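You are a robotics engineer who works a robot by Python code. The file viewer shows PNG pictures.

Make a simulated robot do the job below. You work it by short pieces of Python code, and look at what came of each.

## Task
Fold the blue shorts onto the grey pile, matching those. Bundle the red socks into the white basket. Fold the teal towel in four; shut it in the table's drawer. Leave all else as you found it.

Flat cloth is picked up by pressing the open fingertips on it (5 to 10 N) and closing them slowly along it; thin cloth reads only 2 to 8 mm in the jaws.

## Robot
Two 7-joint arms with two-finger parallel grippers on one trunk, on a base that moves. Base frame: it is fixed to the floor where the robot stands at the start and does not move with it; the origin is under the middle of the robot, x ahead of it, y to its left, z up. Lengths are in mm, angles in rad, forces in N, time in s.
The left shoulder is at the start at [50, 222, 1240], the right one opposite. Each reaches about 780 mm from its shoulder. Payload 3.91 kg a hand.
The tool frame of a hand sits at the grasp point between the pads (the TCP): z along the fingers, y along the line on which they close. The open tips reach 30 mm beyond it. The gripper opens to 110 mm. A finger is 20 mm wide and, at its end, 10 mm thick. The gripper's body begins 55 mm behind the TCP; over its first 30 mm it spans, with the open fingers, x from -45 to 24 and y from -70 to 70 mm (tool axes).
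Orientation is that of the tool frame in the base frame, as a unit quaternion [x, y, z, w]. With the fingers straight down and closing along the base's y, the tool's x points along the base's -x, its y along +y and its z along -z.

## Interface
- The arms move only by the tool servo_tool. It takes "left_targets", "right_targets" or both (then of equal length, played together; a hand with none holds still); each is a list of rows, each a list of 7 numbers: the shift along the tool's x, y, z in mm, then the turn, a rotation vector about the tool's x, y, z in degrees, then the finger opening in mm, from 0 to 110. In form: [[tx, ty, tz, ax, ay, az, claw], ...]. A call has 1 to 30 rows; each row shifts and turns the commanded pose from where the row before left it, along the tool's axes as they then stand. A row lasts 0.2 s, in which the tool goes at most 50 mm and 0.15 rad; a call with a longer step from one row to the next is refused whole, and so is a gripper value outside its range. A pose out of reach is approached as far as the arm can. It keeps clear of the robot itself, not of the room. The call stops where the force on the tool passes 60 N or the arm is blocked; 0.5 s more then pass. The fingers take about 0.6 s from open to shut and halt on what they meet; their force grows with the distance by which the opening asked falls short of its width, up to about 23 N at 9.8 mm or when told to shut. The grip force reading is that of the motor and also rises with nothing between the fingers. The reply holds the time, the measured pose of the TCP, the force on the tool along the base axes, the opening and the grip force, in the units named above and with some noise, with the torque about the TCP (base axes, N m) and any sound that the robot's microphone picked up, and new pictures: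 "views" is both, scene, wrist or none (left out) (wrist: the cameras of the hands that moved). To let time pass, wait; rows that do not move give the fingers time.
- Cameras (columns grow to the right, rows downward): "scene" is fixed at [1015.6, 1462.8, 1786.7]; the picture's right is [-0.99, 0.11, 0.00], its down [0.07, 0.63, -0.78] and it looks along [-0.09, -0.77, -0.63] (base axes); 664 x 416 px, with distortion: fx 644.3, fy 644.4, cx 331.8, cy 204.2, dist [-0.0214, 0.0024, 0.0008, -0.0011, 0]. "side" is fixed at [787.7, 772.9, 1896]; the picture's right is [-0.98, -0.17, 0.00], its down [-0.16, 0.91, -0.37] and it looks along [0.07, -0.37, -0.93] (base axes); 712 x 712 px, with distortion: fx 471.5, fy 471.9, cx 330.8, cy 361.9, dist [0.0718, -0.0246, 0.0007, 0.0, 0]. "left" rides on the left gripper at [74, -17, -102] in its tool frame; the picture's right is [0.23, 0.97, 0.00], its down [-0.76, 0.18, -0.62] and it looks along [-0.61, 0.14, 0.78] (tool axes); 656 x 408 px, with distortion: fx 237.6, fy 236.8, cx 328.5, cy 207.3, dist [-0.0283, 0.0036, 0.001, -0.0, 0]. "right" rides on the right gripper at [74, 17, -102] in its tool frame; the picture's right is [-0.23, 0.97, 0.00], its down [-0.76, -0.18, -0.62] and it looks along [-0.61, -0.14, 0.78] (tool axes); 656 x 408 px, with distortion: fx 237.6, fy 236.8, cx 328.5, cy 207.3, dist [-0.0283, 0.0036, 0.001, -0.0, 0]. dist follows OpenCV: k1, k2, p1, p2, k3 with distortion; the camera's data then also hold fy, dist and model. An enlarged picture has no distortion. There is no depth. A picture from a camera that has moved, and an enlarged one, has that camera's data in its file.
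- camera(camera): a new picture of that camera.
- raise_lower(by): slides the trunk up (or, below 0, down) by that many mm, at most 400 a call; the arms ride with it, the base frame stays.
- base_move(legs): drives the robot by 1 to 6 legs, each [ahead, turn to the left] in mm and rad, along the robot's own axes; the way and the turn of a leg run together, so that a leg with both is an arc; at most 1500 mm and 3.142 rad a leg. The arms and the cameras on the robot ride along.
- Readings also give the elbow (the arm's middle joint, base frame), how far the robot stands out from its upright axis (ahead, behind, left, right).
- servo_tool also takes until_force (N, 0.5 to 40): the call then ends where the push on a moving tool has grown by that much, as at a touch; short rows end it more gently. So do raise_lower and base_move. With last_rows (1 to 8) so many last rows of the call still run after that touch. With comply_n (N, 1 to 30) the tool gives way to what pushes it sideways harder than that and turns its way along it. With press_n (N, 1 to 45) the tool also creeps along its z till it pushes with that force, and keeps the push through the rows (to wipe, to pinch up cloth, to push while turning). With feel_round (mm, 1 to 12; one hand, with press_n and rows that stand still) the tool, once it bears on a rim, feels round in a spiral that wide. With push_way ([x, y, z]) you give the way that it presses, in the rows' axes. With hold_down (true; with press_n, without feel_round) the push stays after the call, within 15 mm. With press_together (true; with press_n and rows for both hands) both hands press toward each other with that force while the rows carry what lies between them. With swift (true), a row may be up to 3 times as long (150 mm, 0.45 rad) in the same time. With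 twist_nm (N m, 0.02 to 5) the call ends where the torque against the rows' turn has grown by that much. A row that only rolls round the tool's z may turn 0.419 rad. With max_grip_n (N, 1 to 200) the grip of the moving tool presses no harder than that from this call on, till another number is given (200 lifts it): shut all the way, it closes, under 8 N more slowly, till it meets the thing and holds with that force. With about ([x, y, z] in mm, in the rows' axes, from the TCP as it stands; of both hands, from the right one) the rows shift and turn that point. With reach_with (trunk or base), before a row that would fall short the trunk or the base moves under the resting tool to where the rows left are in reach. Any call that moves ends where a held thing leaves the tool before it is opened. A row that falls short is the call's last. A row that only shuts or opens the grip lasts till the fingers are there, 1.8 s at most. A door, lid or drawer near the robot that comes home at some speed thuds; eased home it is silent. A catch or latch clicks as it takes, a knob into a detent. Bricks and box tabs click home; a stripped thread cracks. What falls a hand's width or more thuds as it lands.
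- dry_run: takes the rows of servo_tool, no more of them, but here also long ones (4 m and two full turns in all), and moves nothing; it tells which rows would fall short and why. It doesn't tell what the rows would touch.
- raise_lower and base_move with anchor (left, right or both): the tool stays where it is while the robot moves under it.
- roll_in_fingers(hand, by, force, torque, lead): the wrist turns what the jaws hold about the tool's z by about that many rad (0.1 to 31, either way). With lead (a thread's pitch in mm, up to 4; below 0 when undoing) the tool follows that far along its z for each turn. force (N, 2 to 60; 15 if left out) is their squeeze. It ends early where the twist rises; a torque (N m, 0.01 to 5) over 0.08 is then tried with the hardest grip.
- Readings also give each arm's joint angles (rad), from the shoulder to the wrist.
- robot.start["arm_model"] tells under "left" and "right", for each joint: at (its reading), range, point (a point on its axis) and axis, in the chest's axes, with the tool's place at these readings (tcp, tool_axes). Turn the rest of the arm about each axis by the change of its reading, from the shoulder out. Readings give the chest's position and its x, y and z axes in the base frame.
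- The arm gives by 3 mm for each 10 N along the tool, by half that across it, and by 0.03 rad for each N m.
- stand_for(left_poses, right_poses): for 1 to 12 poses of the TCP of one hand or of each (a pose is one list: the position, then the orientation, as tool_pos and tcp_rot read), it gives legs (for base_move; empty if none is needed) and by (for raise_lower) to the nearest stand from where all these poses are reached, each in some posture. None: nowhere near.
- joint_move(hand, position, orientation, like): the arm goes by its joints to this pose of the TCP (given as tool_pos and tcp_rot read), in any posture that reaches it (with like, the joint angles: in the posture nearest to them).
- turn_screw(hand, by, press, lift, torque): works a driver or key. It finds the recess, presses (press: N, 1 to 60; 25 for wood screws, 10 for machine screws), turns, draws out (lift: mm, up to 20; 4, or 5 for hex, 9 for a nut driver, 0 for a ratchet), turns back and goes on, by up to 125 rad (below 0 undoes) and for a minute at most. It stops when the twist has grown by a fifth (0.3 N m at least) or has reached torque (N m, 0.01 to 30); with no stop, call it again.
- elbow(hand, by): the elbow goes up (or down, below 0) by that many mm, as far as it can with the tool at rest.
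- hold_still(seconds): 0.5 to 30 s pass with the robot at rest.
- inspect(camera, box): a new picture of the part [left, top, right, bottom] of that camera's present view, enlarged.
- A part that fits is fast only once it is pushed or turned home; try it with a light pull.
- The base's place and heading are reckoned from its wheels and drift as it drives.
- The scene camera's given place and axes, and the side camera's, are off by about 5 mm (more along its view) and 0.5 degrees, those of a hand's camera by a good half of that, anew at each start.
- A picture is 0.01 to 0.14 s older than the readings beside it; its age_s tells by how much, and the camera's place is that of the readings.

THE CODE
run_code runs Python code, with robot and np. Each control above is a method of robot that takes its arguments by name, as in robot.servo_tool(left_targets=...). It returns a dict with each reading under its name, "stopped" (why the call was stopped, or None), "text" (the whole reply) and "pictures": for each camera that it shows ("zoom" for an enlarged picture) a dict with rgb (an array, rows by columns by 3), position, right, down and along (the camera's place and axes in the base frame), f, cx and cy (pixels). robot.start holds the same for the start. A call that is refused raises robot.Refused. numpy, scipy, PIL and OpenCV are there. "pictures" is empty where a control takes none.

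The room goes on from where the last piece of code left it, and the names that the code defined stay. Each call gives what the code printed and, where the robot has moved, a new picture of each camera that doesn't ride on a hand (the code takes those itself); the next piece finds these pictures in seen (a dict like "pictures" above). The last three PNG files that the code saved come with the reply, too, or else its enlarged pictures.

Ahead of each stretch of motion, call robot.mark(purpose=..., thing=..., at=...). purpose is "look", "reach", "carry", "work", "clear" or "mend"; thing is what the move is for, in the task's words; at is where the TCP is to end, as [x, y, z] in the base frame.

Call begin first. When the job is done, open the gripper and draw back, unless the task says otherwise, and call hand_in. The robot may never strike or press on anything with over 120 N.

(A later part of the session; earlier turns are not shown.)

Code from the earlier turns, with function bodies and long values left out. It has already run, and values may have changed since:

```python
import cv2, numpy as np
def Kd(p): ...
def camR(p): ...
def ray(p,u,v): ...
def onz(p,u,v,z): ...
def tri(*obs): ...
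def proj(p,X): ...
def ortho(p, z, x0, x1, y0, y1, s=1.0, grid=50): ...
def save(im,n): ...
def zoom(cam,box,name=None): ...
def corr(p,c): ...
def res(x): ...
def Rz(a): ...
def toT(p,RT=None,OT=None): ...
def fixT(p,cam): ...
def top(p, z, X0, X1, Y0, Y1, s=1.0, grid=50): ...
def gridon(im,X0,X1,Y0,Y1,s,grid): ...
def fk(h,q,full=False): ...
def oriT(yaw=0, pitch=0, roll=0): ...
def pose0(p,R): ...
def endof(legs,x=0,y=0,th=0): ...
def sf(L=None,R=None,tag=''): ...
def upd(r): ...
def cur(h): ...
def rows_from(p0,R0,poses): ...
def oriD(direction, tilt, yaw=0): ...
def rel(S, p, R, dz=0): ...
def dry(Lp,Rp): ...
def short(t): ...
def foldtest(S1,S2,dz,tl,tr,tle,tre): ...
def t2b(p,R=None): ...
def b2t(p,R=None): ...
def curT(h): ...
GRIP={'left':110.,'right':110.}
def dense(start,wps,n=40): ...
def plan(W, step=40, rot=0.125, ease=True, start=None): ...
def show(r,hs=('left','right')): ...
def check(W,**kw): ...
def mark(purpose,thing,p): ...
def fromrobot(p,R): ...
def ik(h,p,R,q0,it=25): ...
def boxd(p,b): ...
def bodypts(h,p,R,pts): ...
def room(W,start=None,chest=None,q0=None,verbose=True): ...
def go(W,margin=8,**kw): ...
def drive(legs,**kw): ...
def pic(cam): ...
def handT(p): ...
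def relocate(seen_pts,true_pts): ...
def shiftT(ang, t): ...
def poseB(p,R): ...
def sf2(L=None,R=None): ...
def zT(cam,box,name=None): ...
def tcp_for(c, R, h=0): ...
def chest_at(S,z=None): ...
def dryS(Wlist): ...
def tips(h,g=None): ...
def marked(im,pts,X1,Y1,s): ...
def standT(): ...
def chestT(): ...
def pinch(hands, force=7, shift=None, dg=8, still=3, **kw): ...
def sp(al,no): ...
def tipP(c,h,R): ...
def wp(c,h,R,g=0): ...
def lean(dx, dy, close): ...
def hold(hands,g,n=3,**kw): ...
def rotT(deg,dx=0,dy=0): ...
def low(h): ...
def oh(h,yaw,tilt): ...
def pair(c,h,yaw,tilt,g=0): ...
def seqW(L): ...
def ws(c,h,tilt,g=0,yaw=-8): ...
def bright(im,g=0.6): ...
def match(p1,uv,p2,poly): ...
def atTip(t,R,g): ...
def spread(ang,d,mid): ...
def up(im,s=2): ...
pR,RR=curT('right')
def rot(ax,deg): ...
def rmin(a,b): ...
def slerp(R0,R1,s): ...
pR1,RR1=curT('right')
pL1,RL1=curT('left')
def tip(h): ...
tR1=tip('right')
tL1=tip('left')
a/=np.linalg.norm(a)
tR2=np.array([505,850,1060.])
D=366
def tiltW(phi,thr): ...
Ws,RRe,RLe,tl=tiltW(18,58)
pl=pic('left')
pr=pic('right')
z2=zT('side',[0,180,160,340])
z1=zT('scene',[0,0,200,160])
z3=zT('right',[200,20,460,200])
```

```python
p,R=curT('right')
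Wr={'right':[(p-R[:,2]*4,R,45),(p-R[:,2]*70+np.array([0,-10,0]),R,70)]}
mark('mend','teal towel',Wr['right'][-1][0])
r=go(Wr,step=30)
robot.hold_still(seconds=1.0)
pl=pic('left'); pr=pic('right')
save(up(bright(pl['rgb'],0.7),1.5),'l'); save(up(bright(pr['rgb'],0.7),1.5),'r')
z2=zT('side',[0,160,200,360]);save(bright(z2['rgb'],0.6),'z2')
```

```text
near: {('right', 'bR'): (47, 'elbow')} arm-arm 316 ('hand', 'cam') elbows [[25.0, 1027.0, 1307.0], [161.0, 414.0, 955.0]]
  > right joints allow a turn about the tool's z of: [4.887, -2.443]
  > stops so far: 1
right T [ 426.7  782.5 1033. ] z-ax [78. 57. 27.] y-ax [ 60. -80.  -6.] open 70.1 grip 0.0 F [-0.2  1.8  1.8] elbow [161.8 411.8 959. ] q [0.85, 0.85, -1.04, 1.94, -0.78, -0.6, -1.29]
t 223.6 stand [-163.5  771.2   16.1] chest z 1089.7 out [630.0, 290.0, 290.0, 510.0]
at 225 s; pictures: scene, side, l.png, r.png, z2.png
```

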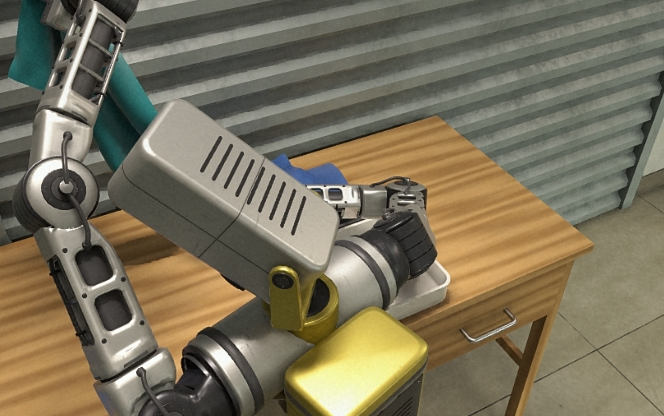

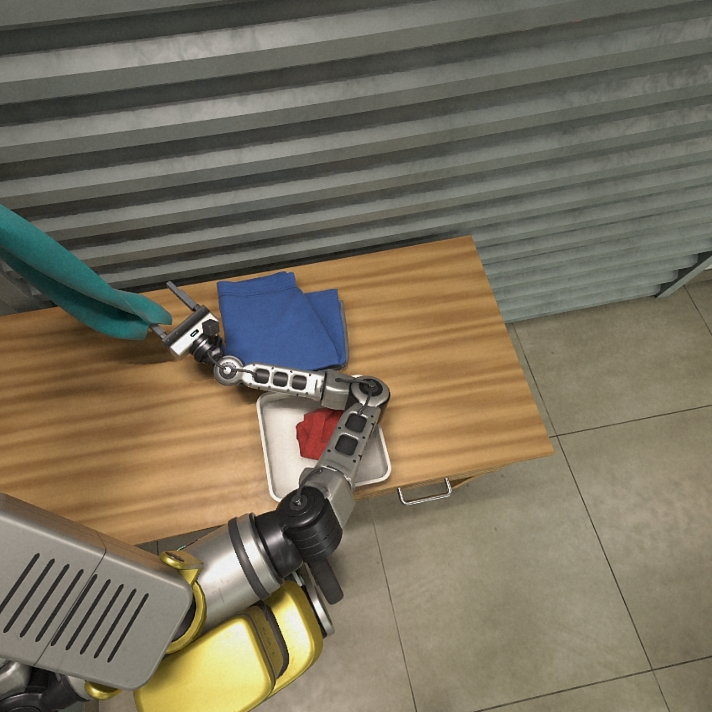

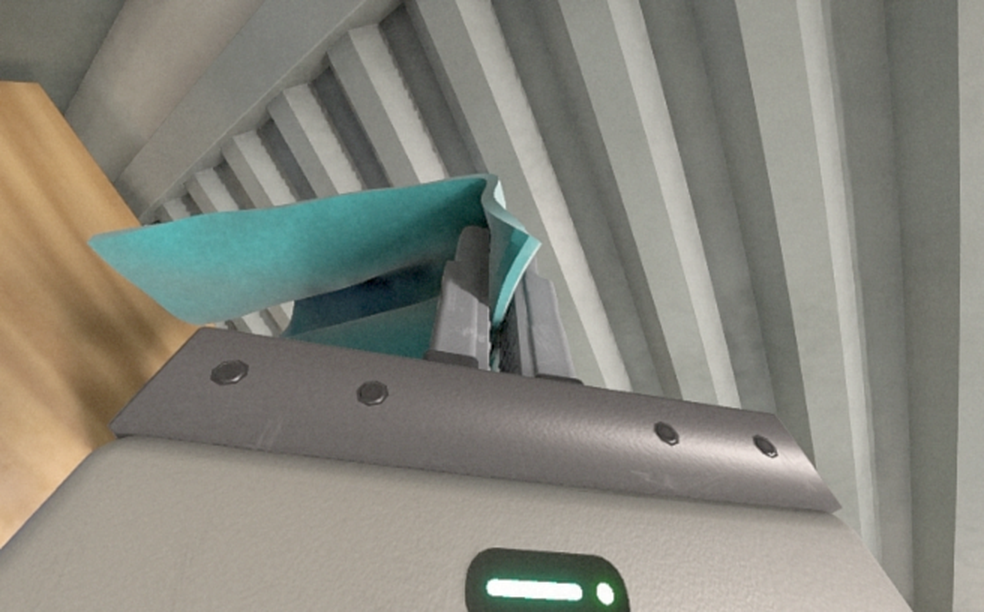

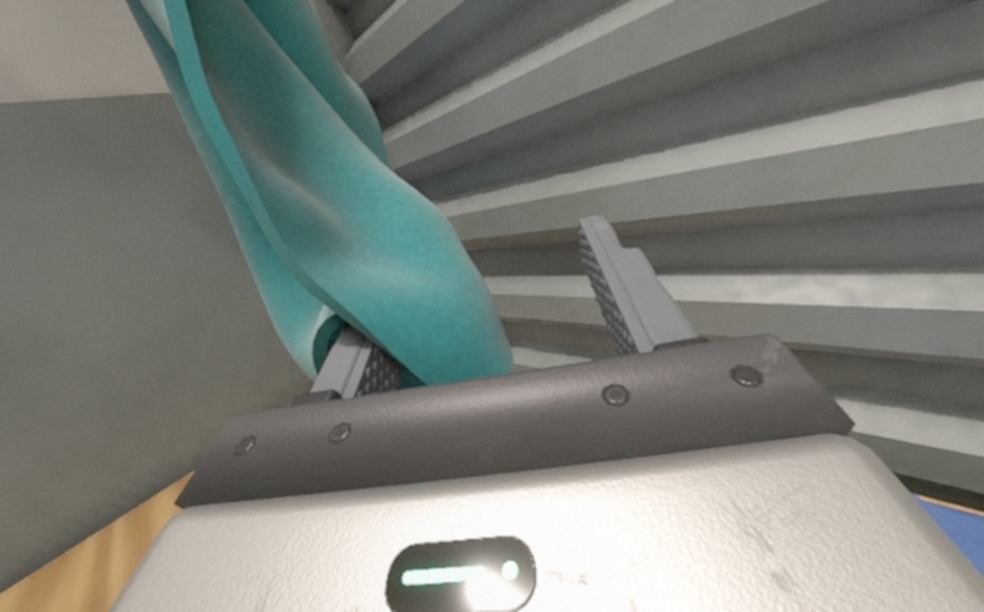

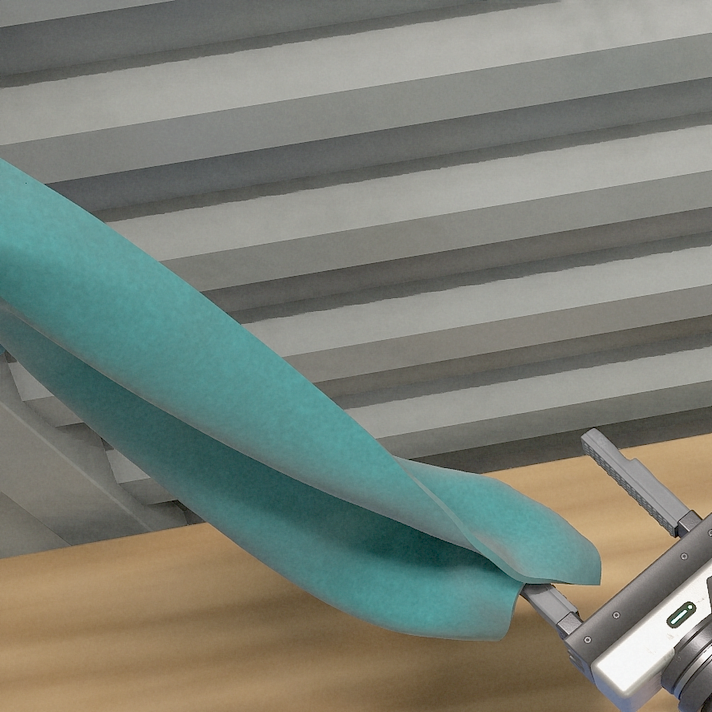

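```python
z2=zT('side',[90,260,210,380]);save(bright(z2['rgb'],0.6),'z2')
z3=zT('right',[130,90,470,300]); save(bright(z3['rgb'],0.7),'z3')
z1=zT('scene',[0,0,260,200]);save(bright(z1['rgb'],0.6),'z1')
print(np.round(tips('right')),curT('right'))
```

```text
[[ 426.  831. 1043.]
 [ 474.  768. 1039.]] (array([ 426.7,  782.5, 1033. ]), array([[-0.2,  0.6,  0.8],
       [-0.2, -0.8,  0.6],
       [ 1. , -0.1,  0.3]]))
at 228 s; pictures: z2.png, z3.png, z1.png
```

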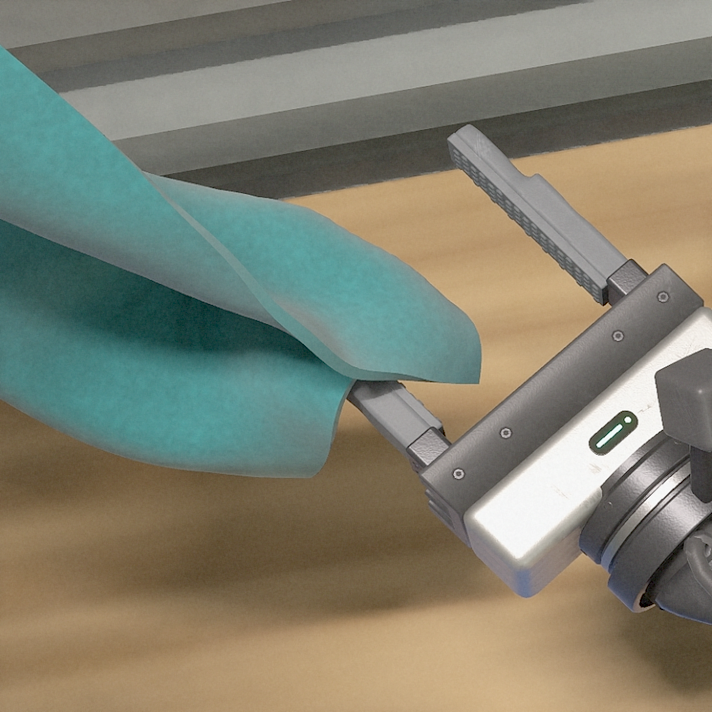

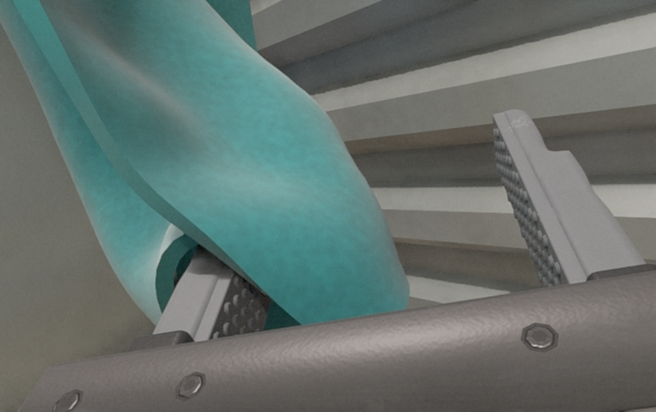

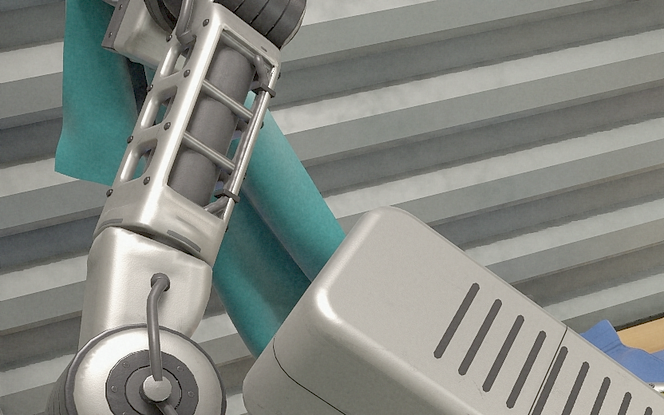

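```python
p,R=curT('right')
def tool(x): return np.round(R.T@(np.array(x)-p))
edge_side=[(480,383),(420,378),(350,376),(300,340),(250,290),(200,225),(150,175)]
for uv in [(295,322),(240,275),(180,225),(135,185),(90,110),(30,0)]:
    o=match(z3,uv,z2,edge_side); print('BC edge',uv,o, tool(o[0]))
lobe=[(350,385),(338,405),(332,440),(320,477),(250,475),(150,460)]
for uv in [(195,240),(170,250),(158,285),(160,315)]:
    o=match(z3,uv,z2,lobe); print('lobe',uv,o, tool(o[0]))
sil=[(480,383),(478,330),(420,280),(370,245),(300,203),(150,175)]
for uv in [(408,305),(400,260),(365,180),(320,105),(255,50)]:
    o=match(z3,uv,z2,sil); print('sil',uv,o, tool(o[0]))
```

```text
BC edge (295, 322) (array([412., 828., 996.]), 0.0, array([349., 375.])) [-42. -43.   4.]
BC edge (240, 275) (array([ 398.,  821., 1025.]), 0.0, array([341., 370.])) [-10. -47.  -3.]
BC edge (180, 225) (array([ 386.,  816., 1049.]), 0.0, array([337., 367.])) [ 16. -52.  -8.]
BC edge (135, 185) (array([ 379.,  813., 1063.]), 0.1, array([332., 363.])) [ 31. -55. -12.]
BC edge (90, 110) (array([ 379.,  817., 1081.]), 0.0, array([299., 339.])) [ 48. -59.  -5.]
BC edge (30, 0) (array([ 379.,  818., 1105.]), 0.1, array([266., 306.])) [ 71. -61.   3.]
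lobe (195, 240) (array([ 384.,  813., 1043.]), 2.7, array([350., 385.])) [ 11. -50. -13.]
lobe (170, 250) (array([ 380.,  813., 1045.]), 0.0, array([349., 386.])) [ 14. -53. -16.]
lobe (158, 285) (array([ 376.,  821., 1036.]), 0.1, array([337., 413.])) [  4. -61. -17.]
lobe (160, 315) (array([ 374.,  825., 1026.]), 0.0, array([333., 433.])) [ -6. -65. -19.]
sil (408, 305) (array([434., 792., 996.]), 0.1, array([447., 303.])) [-39.  -1.   1.]
sil (400, 260) (array([ 454.,  809., 1000.]), 0.0, array([389., 259.])) [-42.  -3.  27.]
sil (365, 180) (array([ 466.,  830., 1029.]), 1.2, array([300., 203.])) [-21. -14.  56.]
sil (320, 105) (array([ 443.,  817., 1064.]), 2.3, array([302., 204.])) [ 20. -20.  41.]
sil (255, 50) (array([ 417.,  801., 1084.]), 0.0, array([337., 225.])) [ 47. -23.  17.]
at 228 s; pictures: none, as the robot has not moved
```

```python
p,R=curT('right')
Rn=rot(R[:,1],38)@R   # pitch about the closing axis
if Rn[2,2]>R[2,2]: Rn=rot(R[:,1],-38)@R
print(np.round(Rn,2))
Wr={'right':[(np.array([392,762,1030.]),Rn,70)]}
print(room(Wr))
mark('mend','teal towel',Wr['right'][-1][0])
r=go(Wr,step=30)
robot.hold_still(seconds=1.0)
pr=pic('right')
save(up(bright(pr['rgb'],0.7),1.5),'r')
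z2=zT('side',[0,200,220,420]);save(bright(z2['rgb'],0.6),'z2')
z1=zT('scene',[0,0,300,260]);save(bright(z1['rgb'],0.6),'z1')
```

```text
[[ 0.3  0.6  0.7]
 [ 0.2 -0.8  0.6]
 [ 0.9 -0.1 -0.4]]
near: {} arm-arm 283 ('palm', 'cam') elbows [[25.0, 1028.0, 1307.0], [172.0, 377.0, 1078.0]]
(76, np.float64(282.72201149809484), {'left': array([ 2.4, -0. , -1.7,  0.8,  1.2, -1.2, -1.4]), 'right': array([ 1.5,  1.1, -1.4,  2.1,  0.6, -0.8, -2. ])})
near: {} arm-arm 283 ('palm', 'cam') elbows [[25.0, 1028.0, 1307.0], [172.0, 377.0, 1078.0]]
  > right joints allow a turn about the tool's z of: [6.283, -1.92]
  > stops so far: 1
right T [ 392.8  762.6 1028.7] z-ax [ 73.  57. -38.] y-ax [ 60. -80.  -6.] open 70.1 grip 0.1 F [-0.2  1.  -0.2] elbow [ 173.  378. 1075.] q [1.46, 1.05, -1.41, 2.13, 0.63, -0.82, -2.04]
t 229.5 stand [-163.4  771.1   16.1] chest z 1089.7 out [630.0, 290.0, 290.0, 530.0]
at 231 s; pictures: scene, side, r.png, z2.png, z1.png
```

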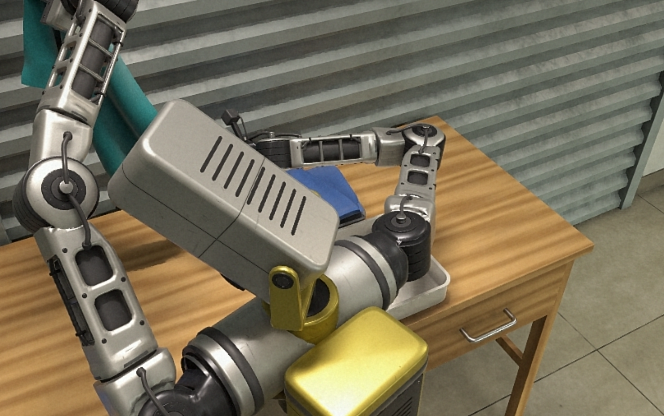

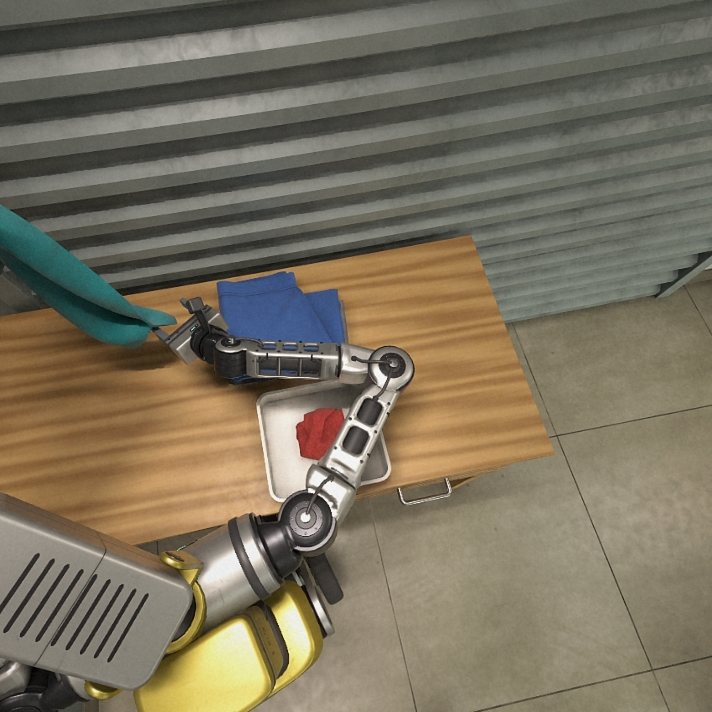

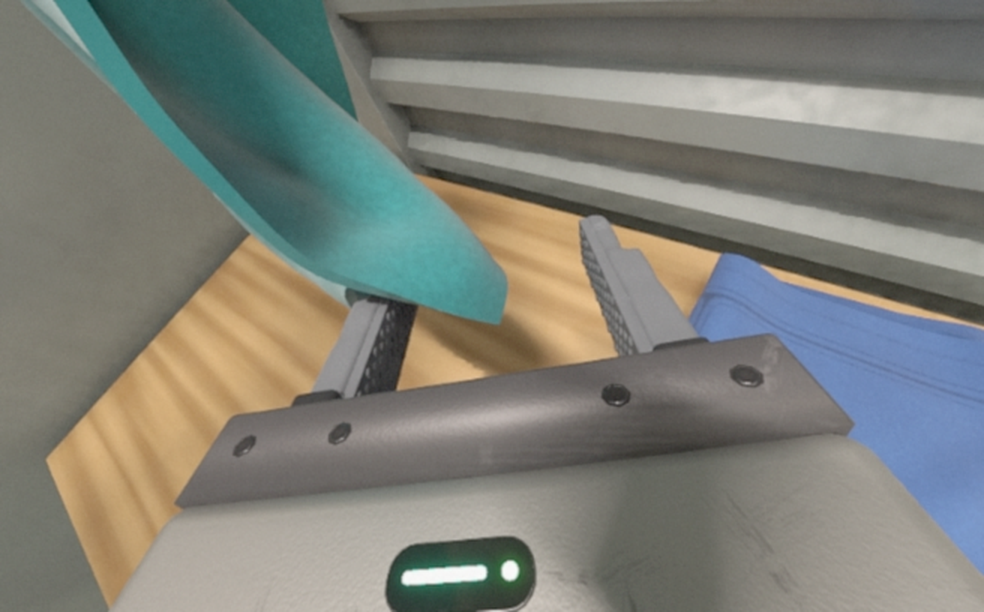

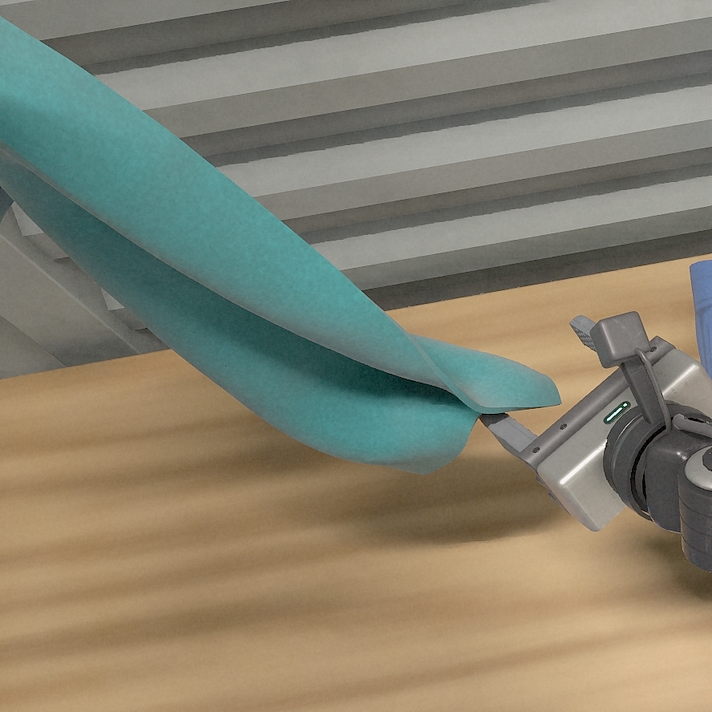

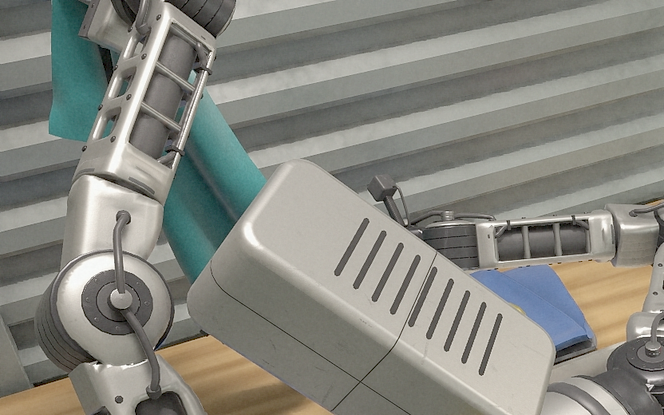

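```python
z2=zT('side',[105,280,205,380]);save(bright(z2['rgb'],0.6),'z2')
z3=zT('right',[180,130,380,255]); save(bright(z3['rgb'],0.6),'z3')
p,R=curT('right')
print(np.round(tips('right')))
for t in tips('right'): print(proj(z2,t),proj(z3,t))
pl=pic('left');save(up(bright(pl['rgb'],0.7),1.5),'l')
```

```text
[[ 391.  812. 1020.]
 [ 439.  748. 1015.]]
[[347.1 326.2]] [[299.1 178.5]]
[[559.2 150.8]] [[693.   96.4]]
at 234 s; pictures: z2.png, z3.png, l.png
```

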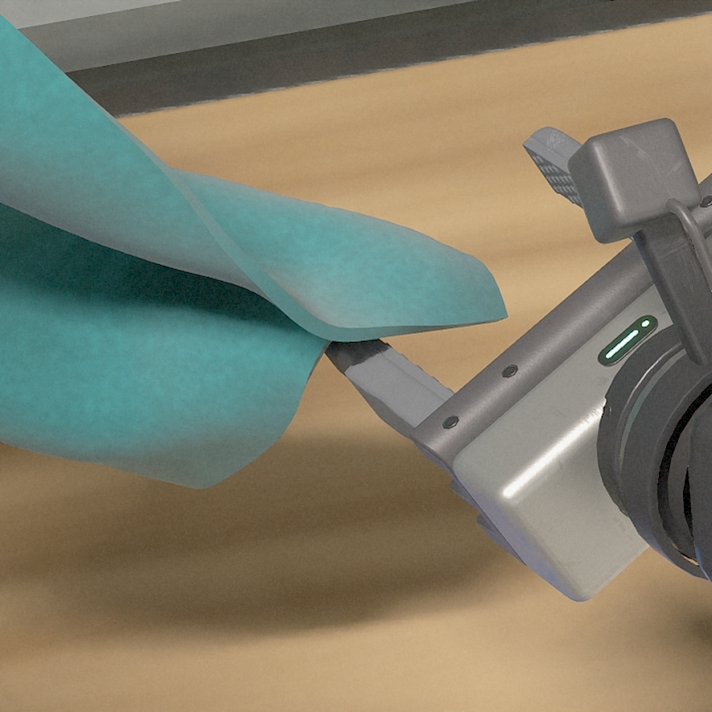

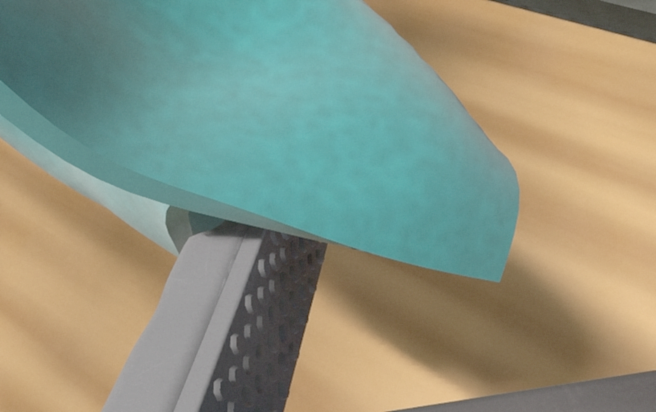

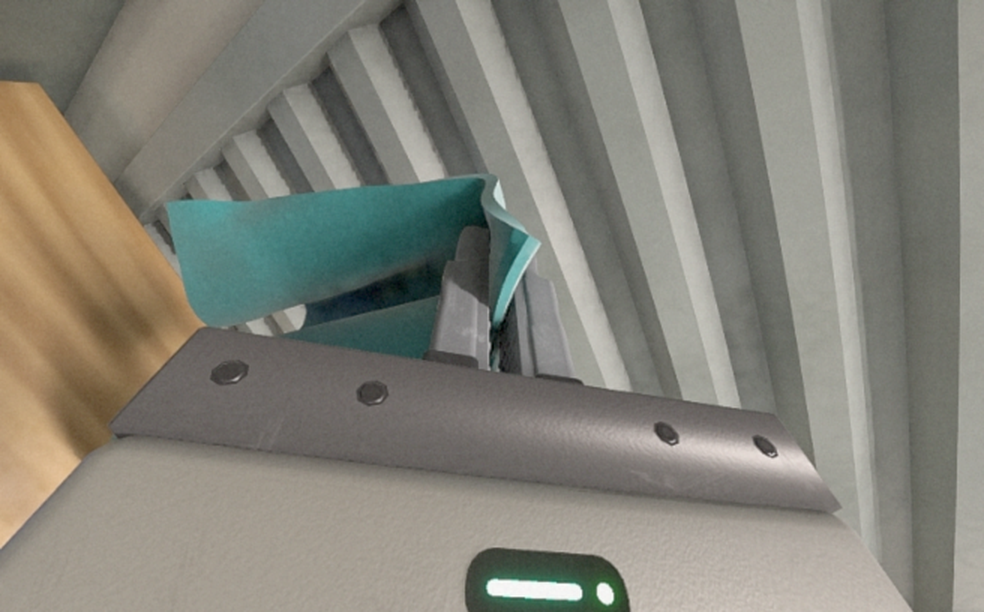

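```python
B=tri((z2,507,318),(z3,500,281)); print(B, tool(B[0] if isinstance(B,tuple) else B))
for a_,b_ in (((480,262),(517,180)),((335,338),(230,215)),((330,343),(180,208))):
    o=tri((z2,*a_),(z3,*b_)); print(o,tool(o[0] if isinstance(o,tuple) else o))
print(tip('left'))
```

```text
(array([394.8, 771.1, 999.1]), [0.7, 0.7]) [-25.  -4.  17.]
(array([ 414.6,  777.4, 1002.4]), [0.8, 0.8]) [-14.   3.  34.]
(array([ 376.9,  809.8, 1033.5]), [2.8, 2.8]) [  8. -48.  14.]
(array([ 371.1,  808.8, 1043.6]), [1.7, 1.7]) [ 15. -51.   5.]
[ 433.6  949.3 1405.6]
at 234 s; pictures: none, as the robot has not moved
```

```python
p,R=curT('right')
piv=p+R@np.array([0,-35,0.])      # inner face of the near finger
def nearfix(ang,g,dz=0):
    Rn=R@rot([0,0,1],ang)
    return (piv+Rn@np.array([0,g/2,dz]),Rn,g)
Wr={'right':[nearfix(-22,60,1),nearfix(-42,34,3)]}
mark('mend','teal towel',Wr['right'][-1][0])
r=go(Wr,step=25,rot=0.13)
z2=zT('side',[90,265,210,385]);save(bright(z2['rgb'],0.6),'z2')
z3=zT('right',[200,90,460,255]); save(bright(z3['rgb'],0.6),'z3')
```

```text
near: {} arm-arm 240 ('hand', 'cam') elbows [[25.0, 1028.0, 1307.0], [185.0, 393.0, 1102.0]]
  > right joints allow a turn about the tool's z of: [6.283, -1.222]
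  > stops so far: 1
right T [ 385.1  784.4 1040.1] z-ax [ 73.  57. -38.] y-ax [ 67. -47.  57.] open 34.4 grip 0.1 F [0.3 0.5 0.2] elbow [ 185.1  393.9 1101. ] q [1.63, 0.98, -1.56, 2.13, 0.62, -0.86, -2.66]
t 235.4 stand [-163.5  771.2   16.1] chest z 1089.7 out [630.0, 290.0, 290.0, 520.0]
at 236 s; pictures: scene, side, z2.png, z3.png
```

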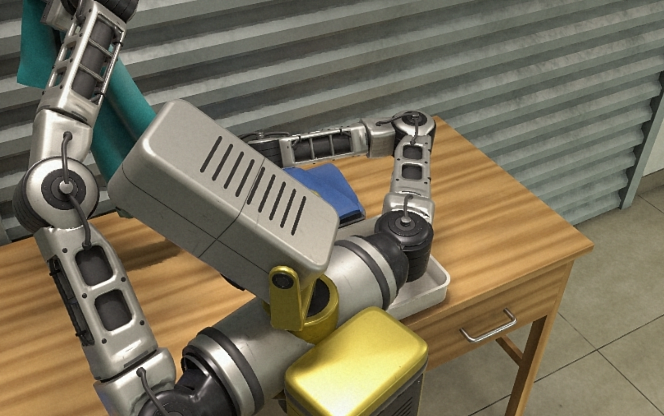

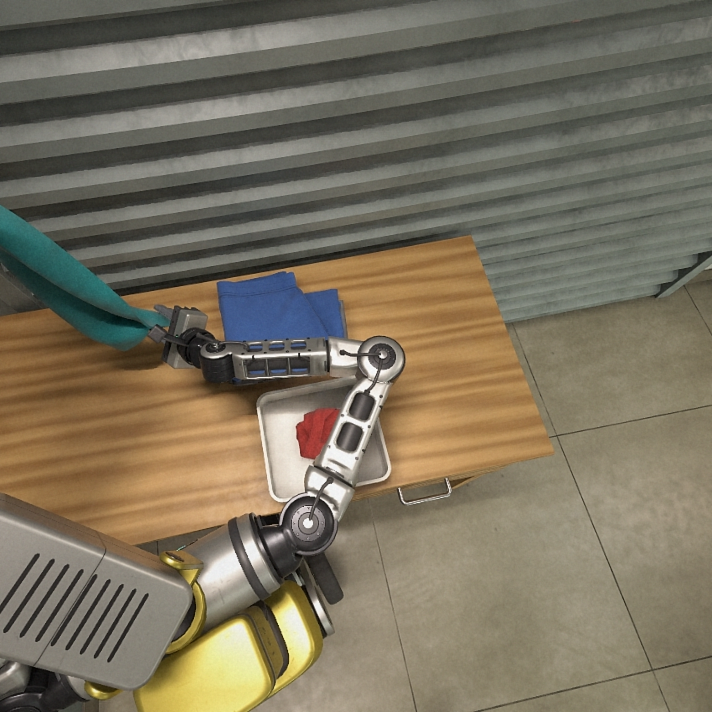

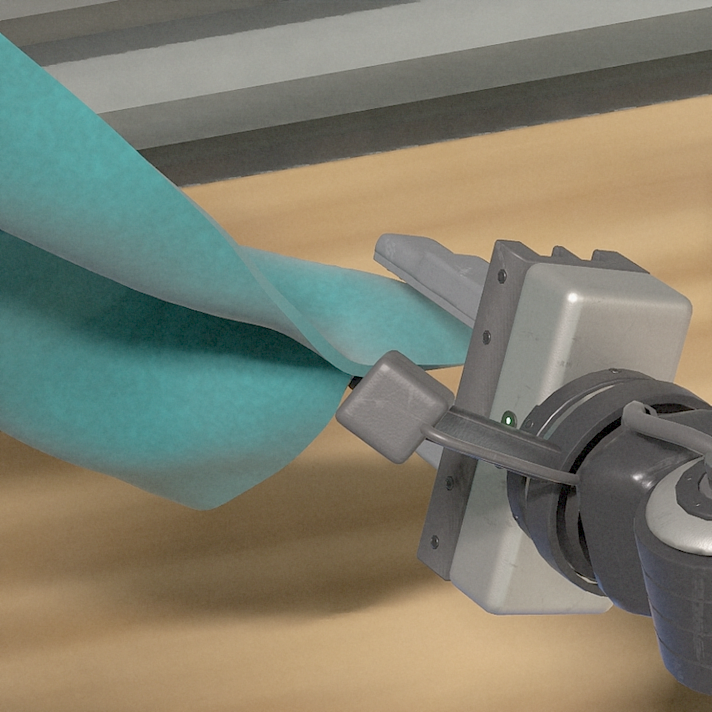

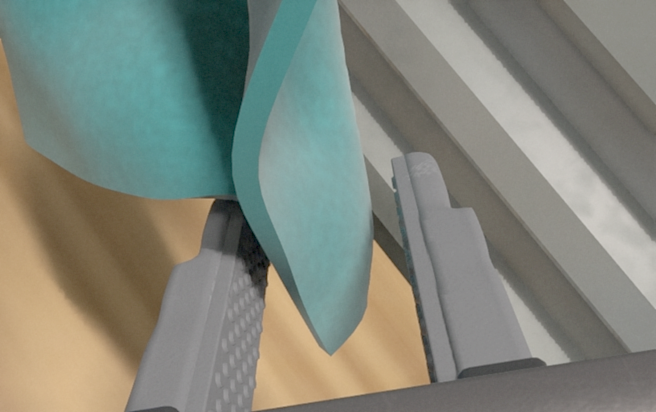

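```python
p,R=curT('right')
for a_,b_ in (((212,510),(25,147)),((350,375),(232,200)),((468,352),(332,355))):
    o=tri((z2,*a_),(z3,*b_)); print(o,tool(o[0]),np.linalg.norm(o[0]-tip('left')))
print([proj(z3,t) for t in tips('right')])
print(proj(z3,p+R@np.array([10,-17,30])),proj(z3,p+R@np.array([10,17,30])),proj(z3,p+R@np.array([10,-17,10])))
z4=zT('right',[255,140,345,200]); save(bright(z4['rgb'],0.5),'z4')
pr=pic('right'); save(up(bright(pr['rgb'],0.7),1.5),'r')
```

```text
(array([379. , 894.1, 954.1]), [0.0, 0.0]) [  12. -105.   91.] 458.1410355160404
(array([ 393. ,  821.1, 1013.2]), [3.1, 3.1]) [  4. -27.  37.] 414.8851315198662
(array([ 361. ,  768.5, 1063.7]), [1.7, 1.7]) [ 10.   5. -35.] 393.6066079886447
[array([[241. , 219.1]]), array([[407.1, 184.3]])]
[[248.1 182. ]] [[380.2 153.1]] [[239.5 223.8]]
at 236 s; pictures: z4.png, r.png
```

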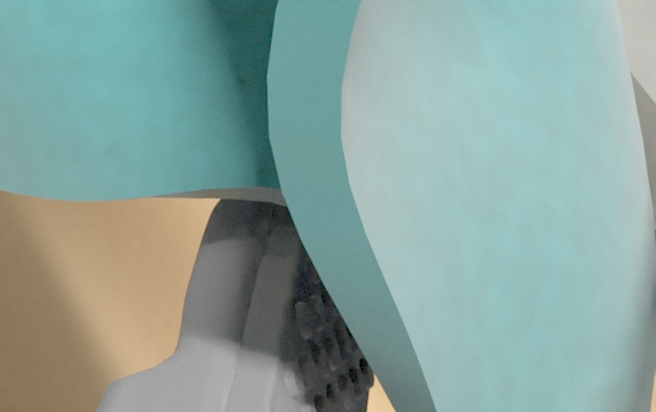

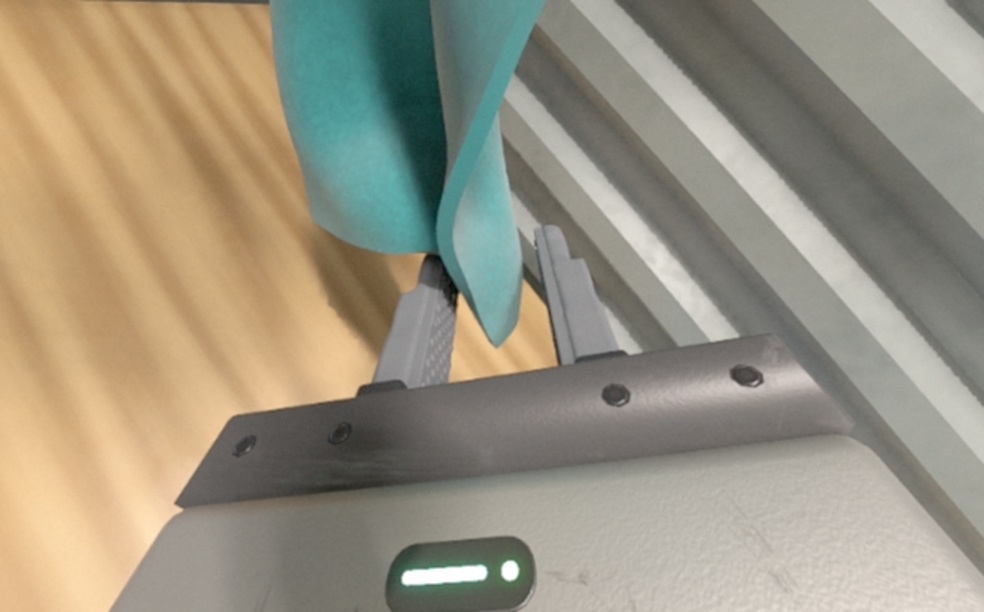

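```python
p,R=curT('right')
mark('reach','teal towel',p+R@np.array([0,-14,0]))
r=robot.servo_tool(right_targets=[[0,-5,0,0,0,0,24],[0,-5,0,0,0,0,14],[0,-4,0,0,0,0,0],[0,0,0,0,0,0,0],[0,0,0,0,0,0,0]])
upd(r); GRIP['right']=0; show(r,('right',))
z2=zT('side',[90,265,210,385]);save(bright(z2['rgb'],0.6),'z2')
z3=zT('right',[200,90,460,255]); save(bright(z3['rgb'],0.6),'z3')
```

```text
> left_mean force: [-0.87, -3.18, -2.3]
  > right_mean force: [1.27, 0.31, -0.44]
  > right joints allow a turn about the tool's z of: [6.283, -1.222]
  > stops so far: 1
right T [ 376.2  790.1 1031.9] z-ax [ 73.  57. -38.] y-ax [ 67. -47.  57.] open 6.5 grip 4.1 F [ 0.1  1.2 -0.6] elbow [ 188.3  397.  1097. ] q [1.61, 0.97, -1.56, 2.16, 0.57, -0.88, -2.62]
t 236.6 stand [-163.4  771.2   16.1] chest z 1089.7 out [630.0, 290.0, 290.0, 520.0]
at 237 s; pictures: scene, side, z2.png, z3.png
```

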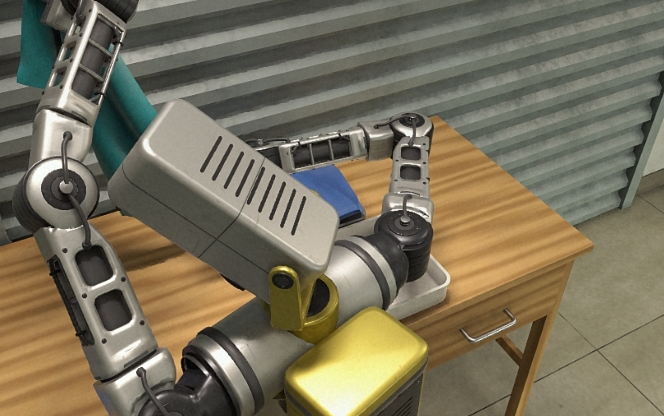

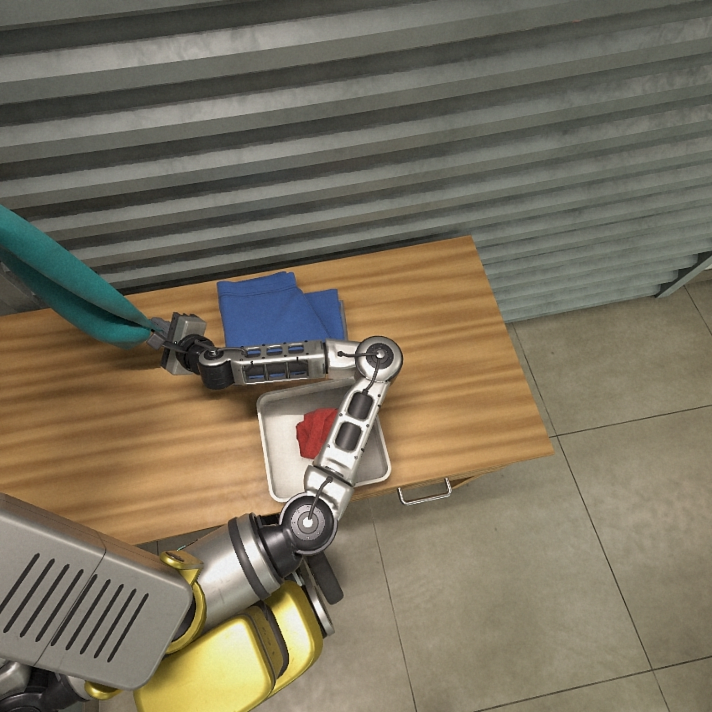

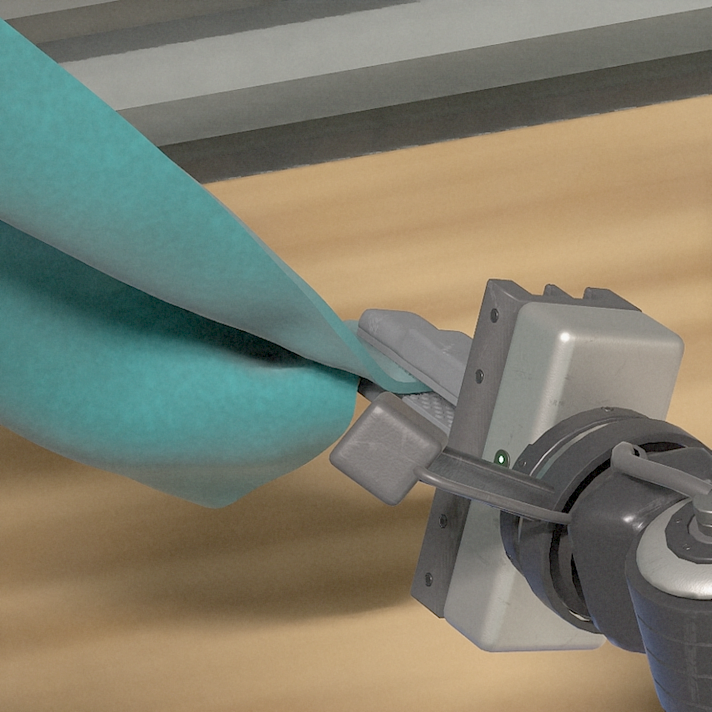

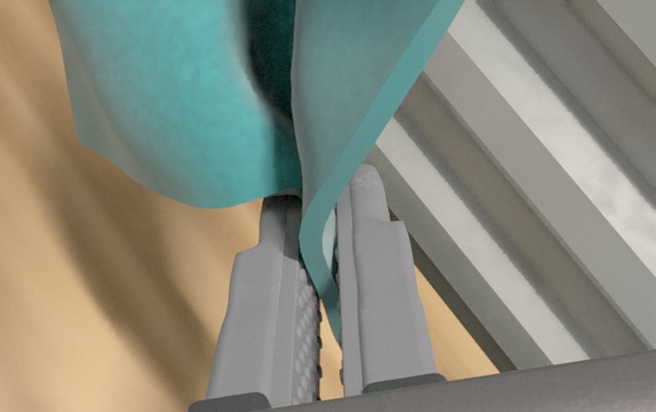

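```python
r=robot.hold_still(seconds=0.5); upd(r); show(r,('right',))
z4=zT('right',[280,130,380,192]); save(bright(z4['rgb'],0.5),'z4')
pR1,RR1=curT('right'); pL1,RL1=curT('left'); tR1=tip('right'); tL1=tip('left'); D0=np.linalg.norm(tL1-tR1); print(tR1,tL1,D0)
```

```text
> left_mean force: [-0.86, -3.17, -2.28]
  > right_mean force: [1.22, 0.36, -0.62]
  > stops so far: 1
right T [ 376.   790.3 1032.2] z-ax [ 73.  57. -38.] y-ax [ 67. -47.  57.] open 6.5 grip 4.2 F [ 0.   1.3 -0.6] elbow [ 188.3  397.  1097. ] q [1.61, 0.97, -1.56, 2.16, 0.57, -0.88, -2.62]
t 237.9 stand [-163.4  771.1   16.1] chest z 1089.7 out [630.0, 290.0, 290.0, 520.0]
[ 397.8  807.5 1020.9] [ 433.5  949.5 1405.6] 411.6744496589463
at 238 s; pictures: scene, side, z4.png
```

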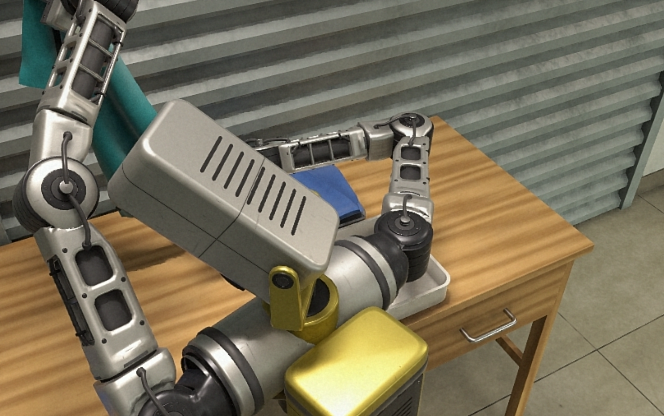

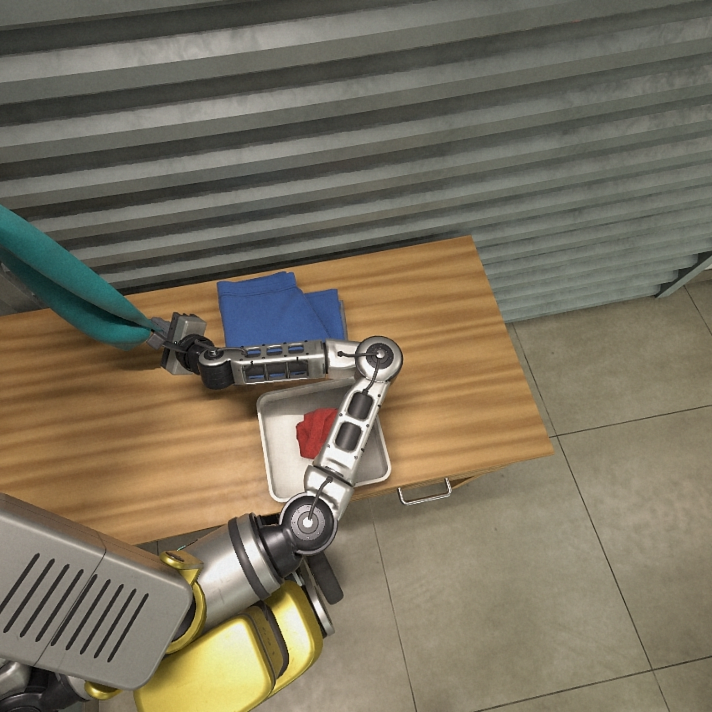

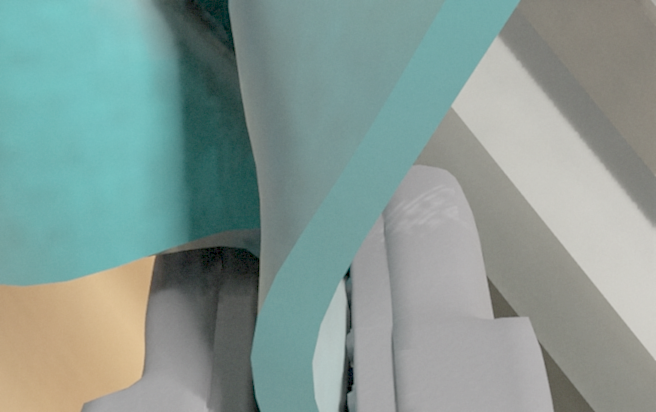

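```python
pR1,RR1=curT('right'); pL1,RL1=curT('left')
RLn=rot([1,0,0],-8)@RL1
RRn=slerp(RR1,RR1@rot([0,0,1],25),1)
Ws={'left':[(pL1+np.array([0,3,0]),RL1,0),atTip([432,1000,1425],slerp(RL1,RLn,0.5),0),atTip([430,1050,1440],RLn,0)],
    'right':[(pR1+RR1[:,1]*3,RR1,30),(pR1+np.array([0,-3,-6]),slerp(RR1,RRn,0.5),55),(pR1+np.array([0,-5,-12]),RRn,60)]}
mark('mend','teal towel',Ws['left'][-1][0])
r=go(Ws,step=25)
robot.hold_still(seconds=1.5)
pr=pic('right'); save(up(bright(pr['rgb'],0.7),1.5),'r')
z2=zT('side',[0,220,200,420]);save(bright(z2['rgb'],0.6),'z2')
z1=zT('scene',[0,0,300,260]);save(bright(z1['rgb'],0.6),'z1')
```

```text
near: {} arm-arm 274 ('hand', 'cam') elbows [[19.0, 1061.0, 1306.0], [185.0, 393.0, 1076.0]]
  > left joints allow a turn about the tool's z of: [1.396, -4.712]
  > right joints allow a turn about the tool's z of: [6.283, -1.745]
  > stops so far: 1
left T [ 401.7 1042.3 1448.1] z-ax [ 93.  26. -26.] y-ax [ 36. -49.  79.] open 6.2 grip 14.0 F [ 0.5 -2.3 -3.8] elbow [  20.4 1059.7 1305. ] q [2.37, 0.08, -1.53, 0.59, 1.28, -1.15, -1.62]
right T [ 375.8  785.5 1020.7] z-ax [ 73.  57. -38.] y-ax [ 67. -71.  21.] open 60.1 grip 0.1 F [-0.9  2.9  1.1] elbow [ 185.1  393.9 1075. ] q [1.48, 0.99, -1.45, 2.17, 0.55, -0.9, -2.22]
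t 239.9 stand [-163.4  771.1   16.1] chest z 1089.7 out [650.0, 290.0, 290.0, 520.0]
at 242 s; pictures: scene, side, r.png, z2.png, z1.png
```

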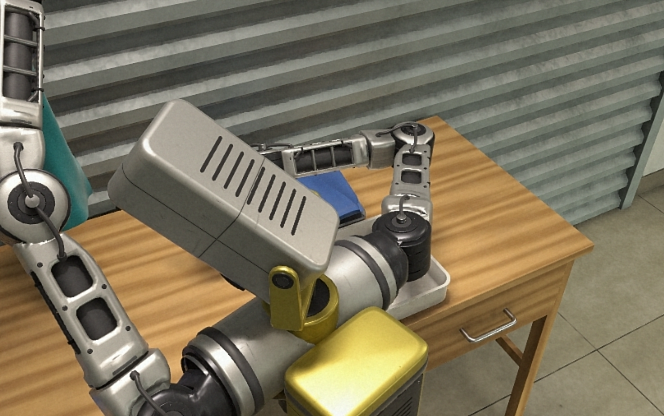

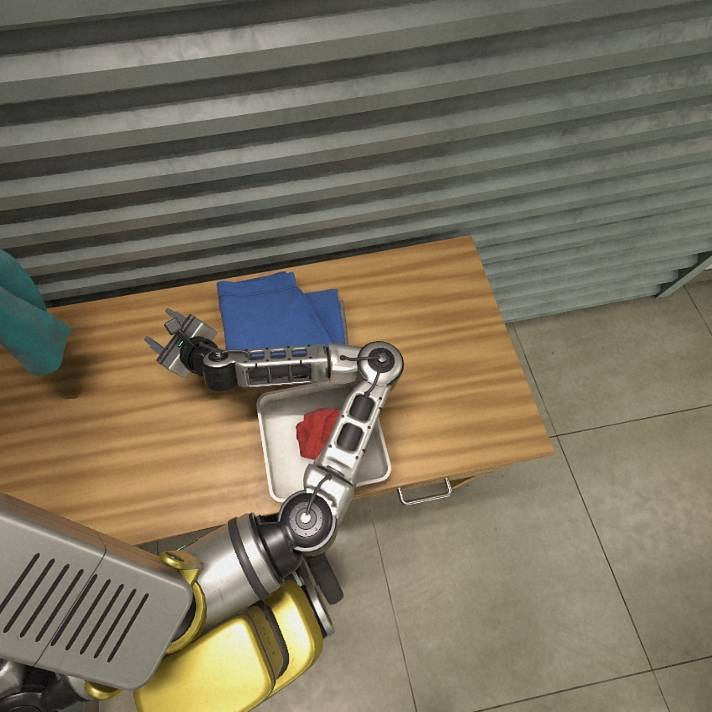

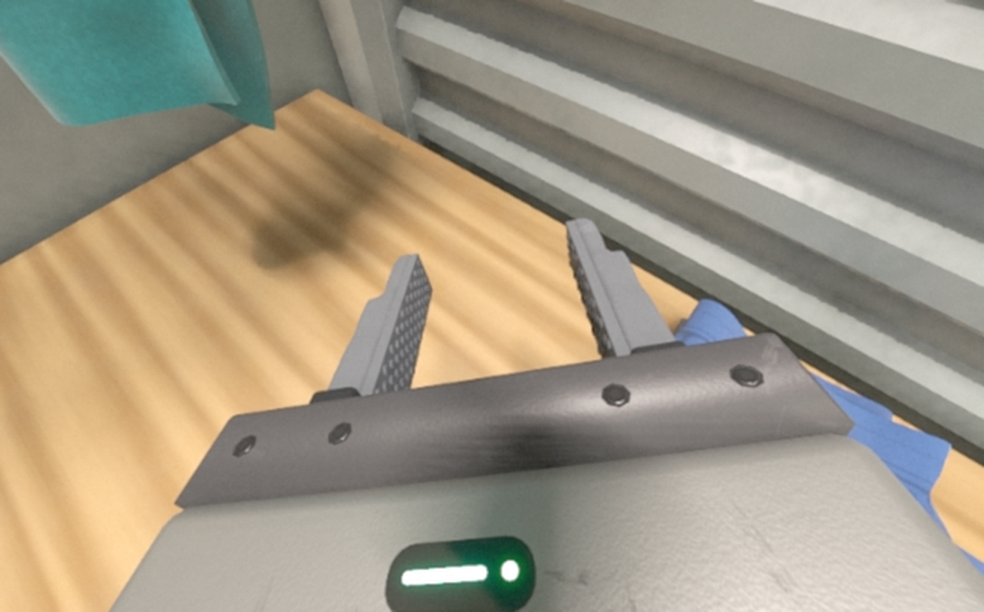

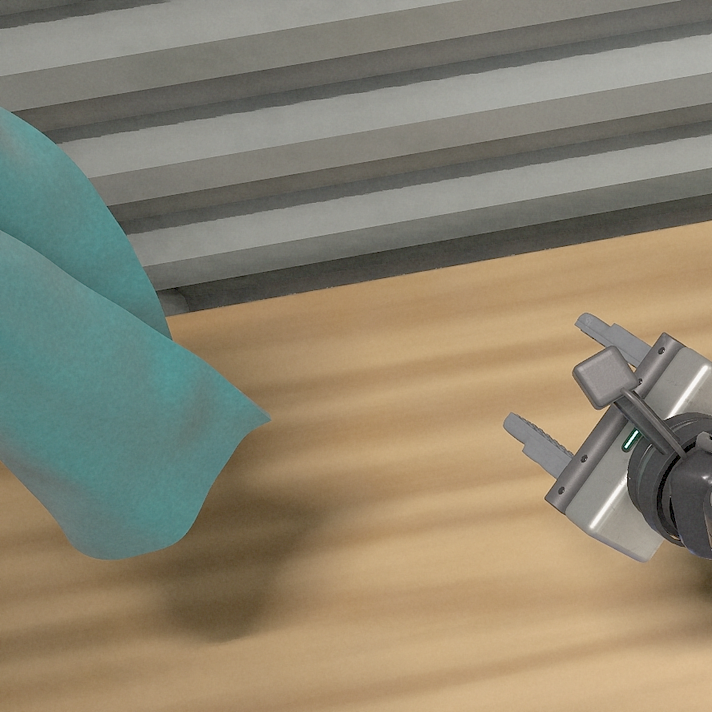

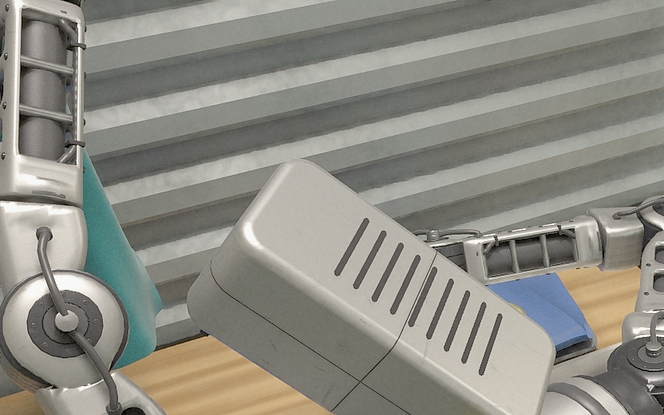

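```python
robot.hold_still(seconds=2.0)
z3=zT('right',[0,0,240,150]); save(bright(z3['rgb'],0.6),'z3')
z2=zT('side',[0,240,150,390]);save(bright(z2['rgb'],0.6),'z2')
z1=zT('scene',[0,90,240,240]);save(bright(z1['rgb'],0.6),'z1')
```

```text
at 246 s; pictures: scene, side, z3.png, z2.png, z1.png
```

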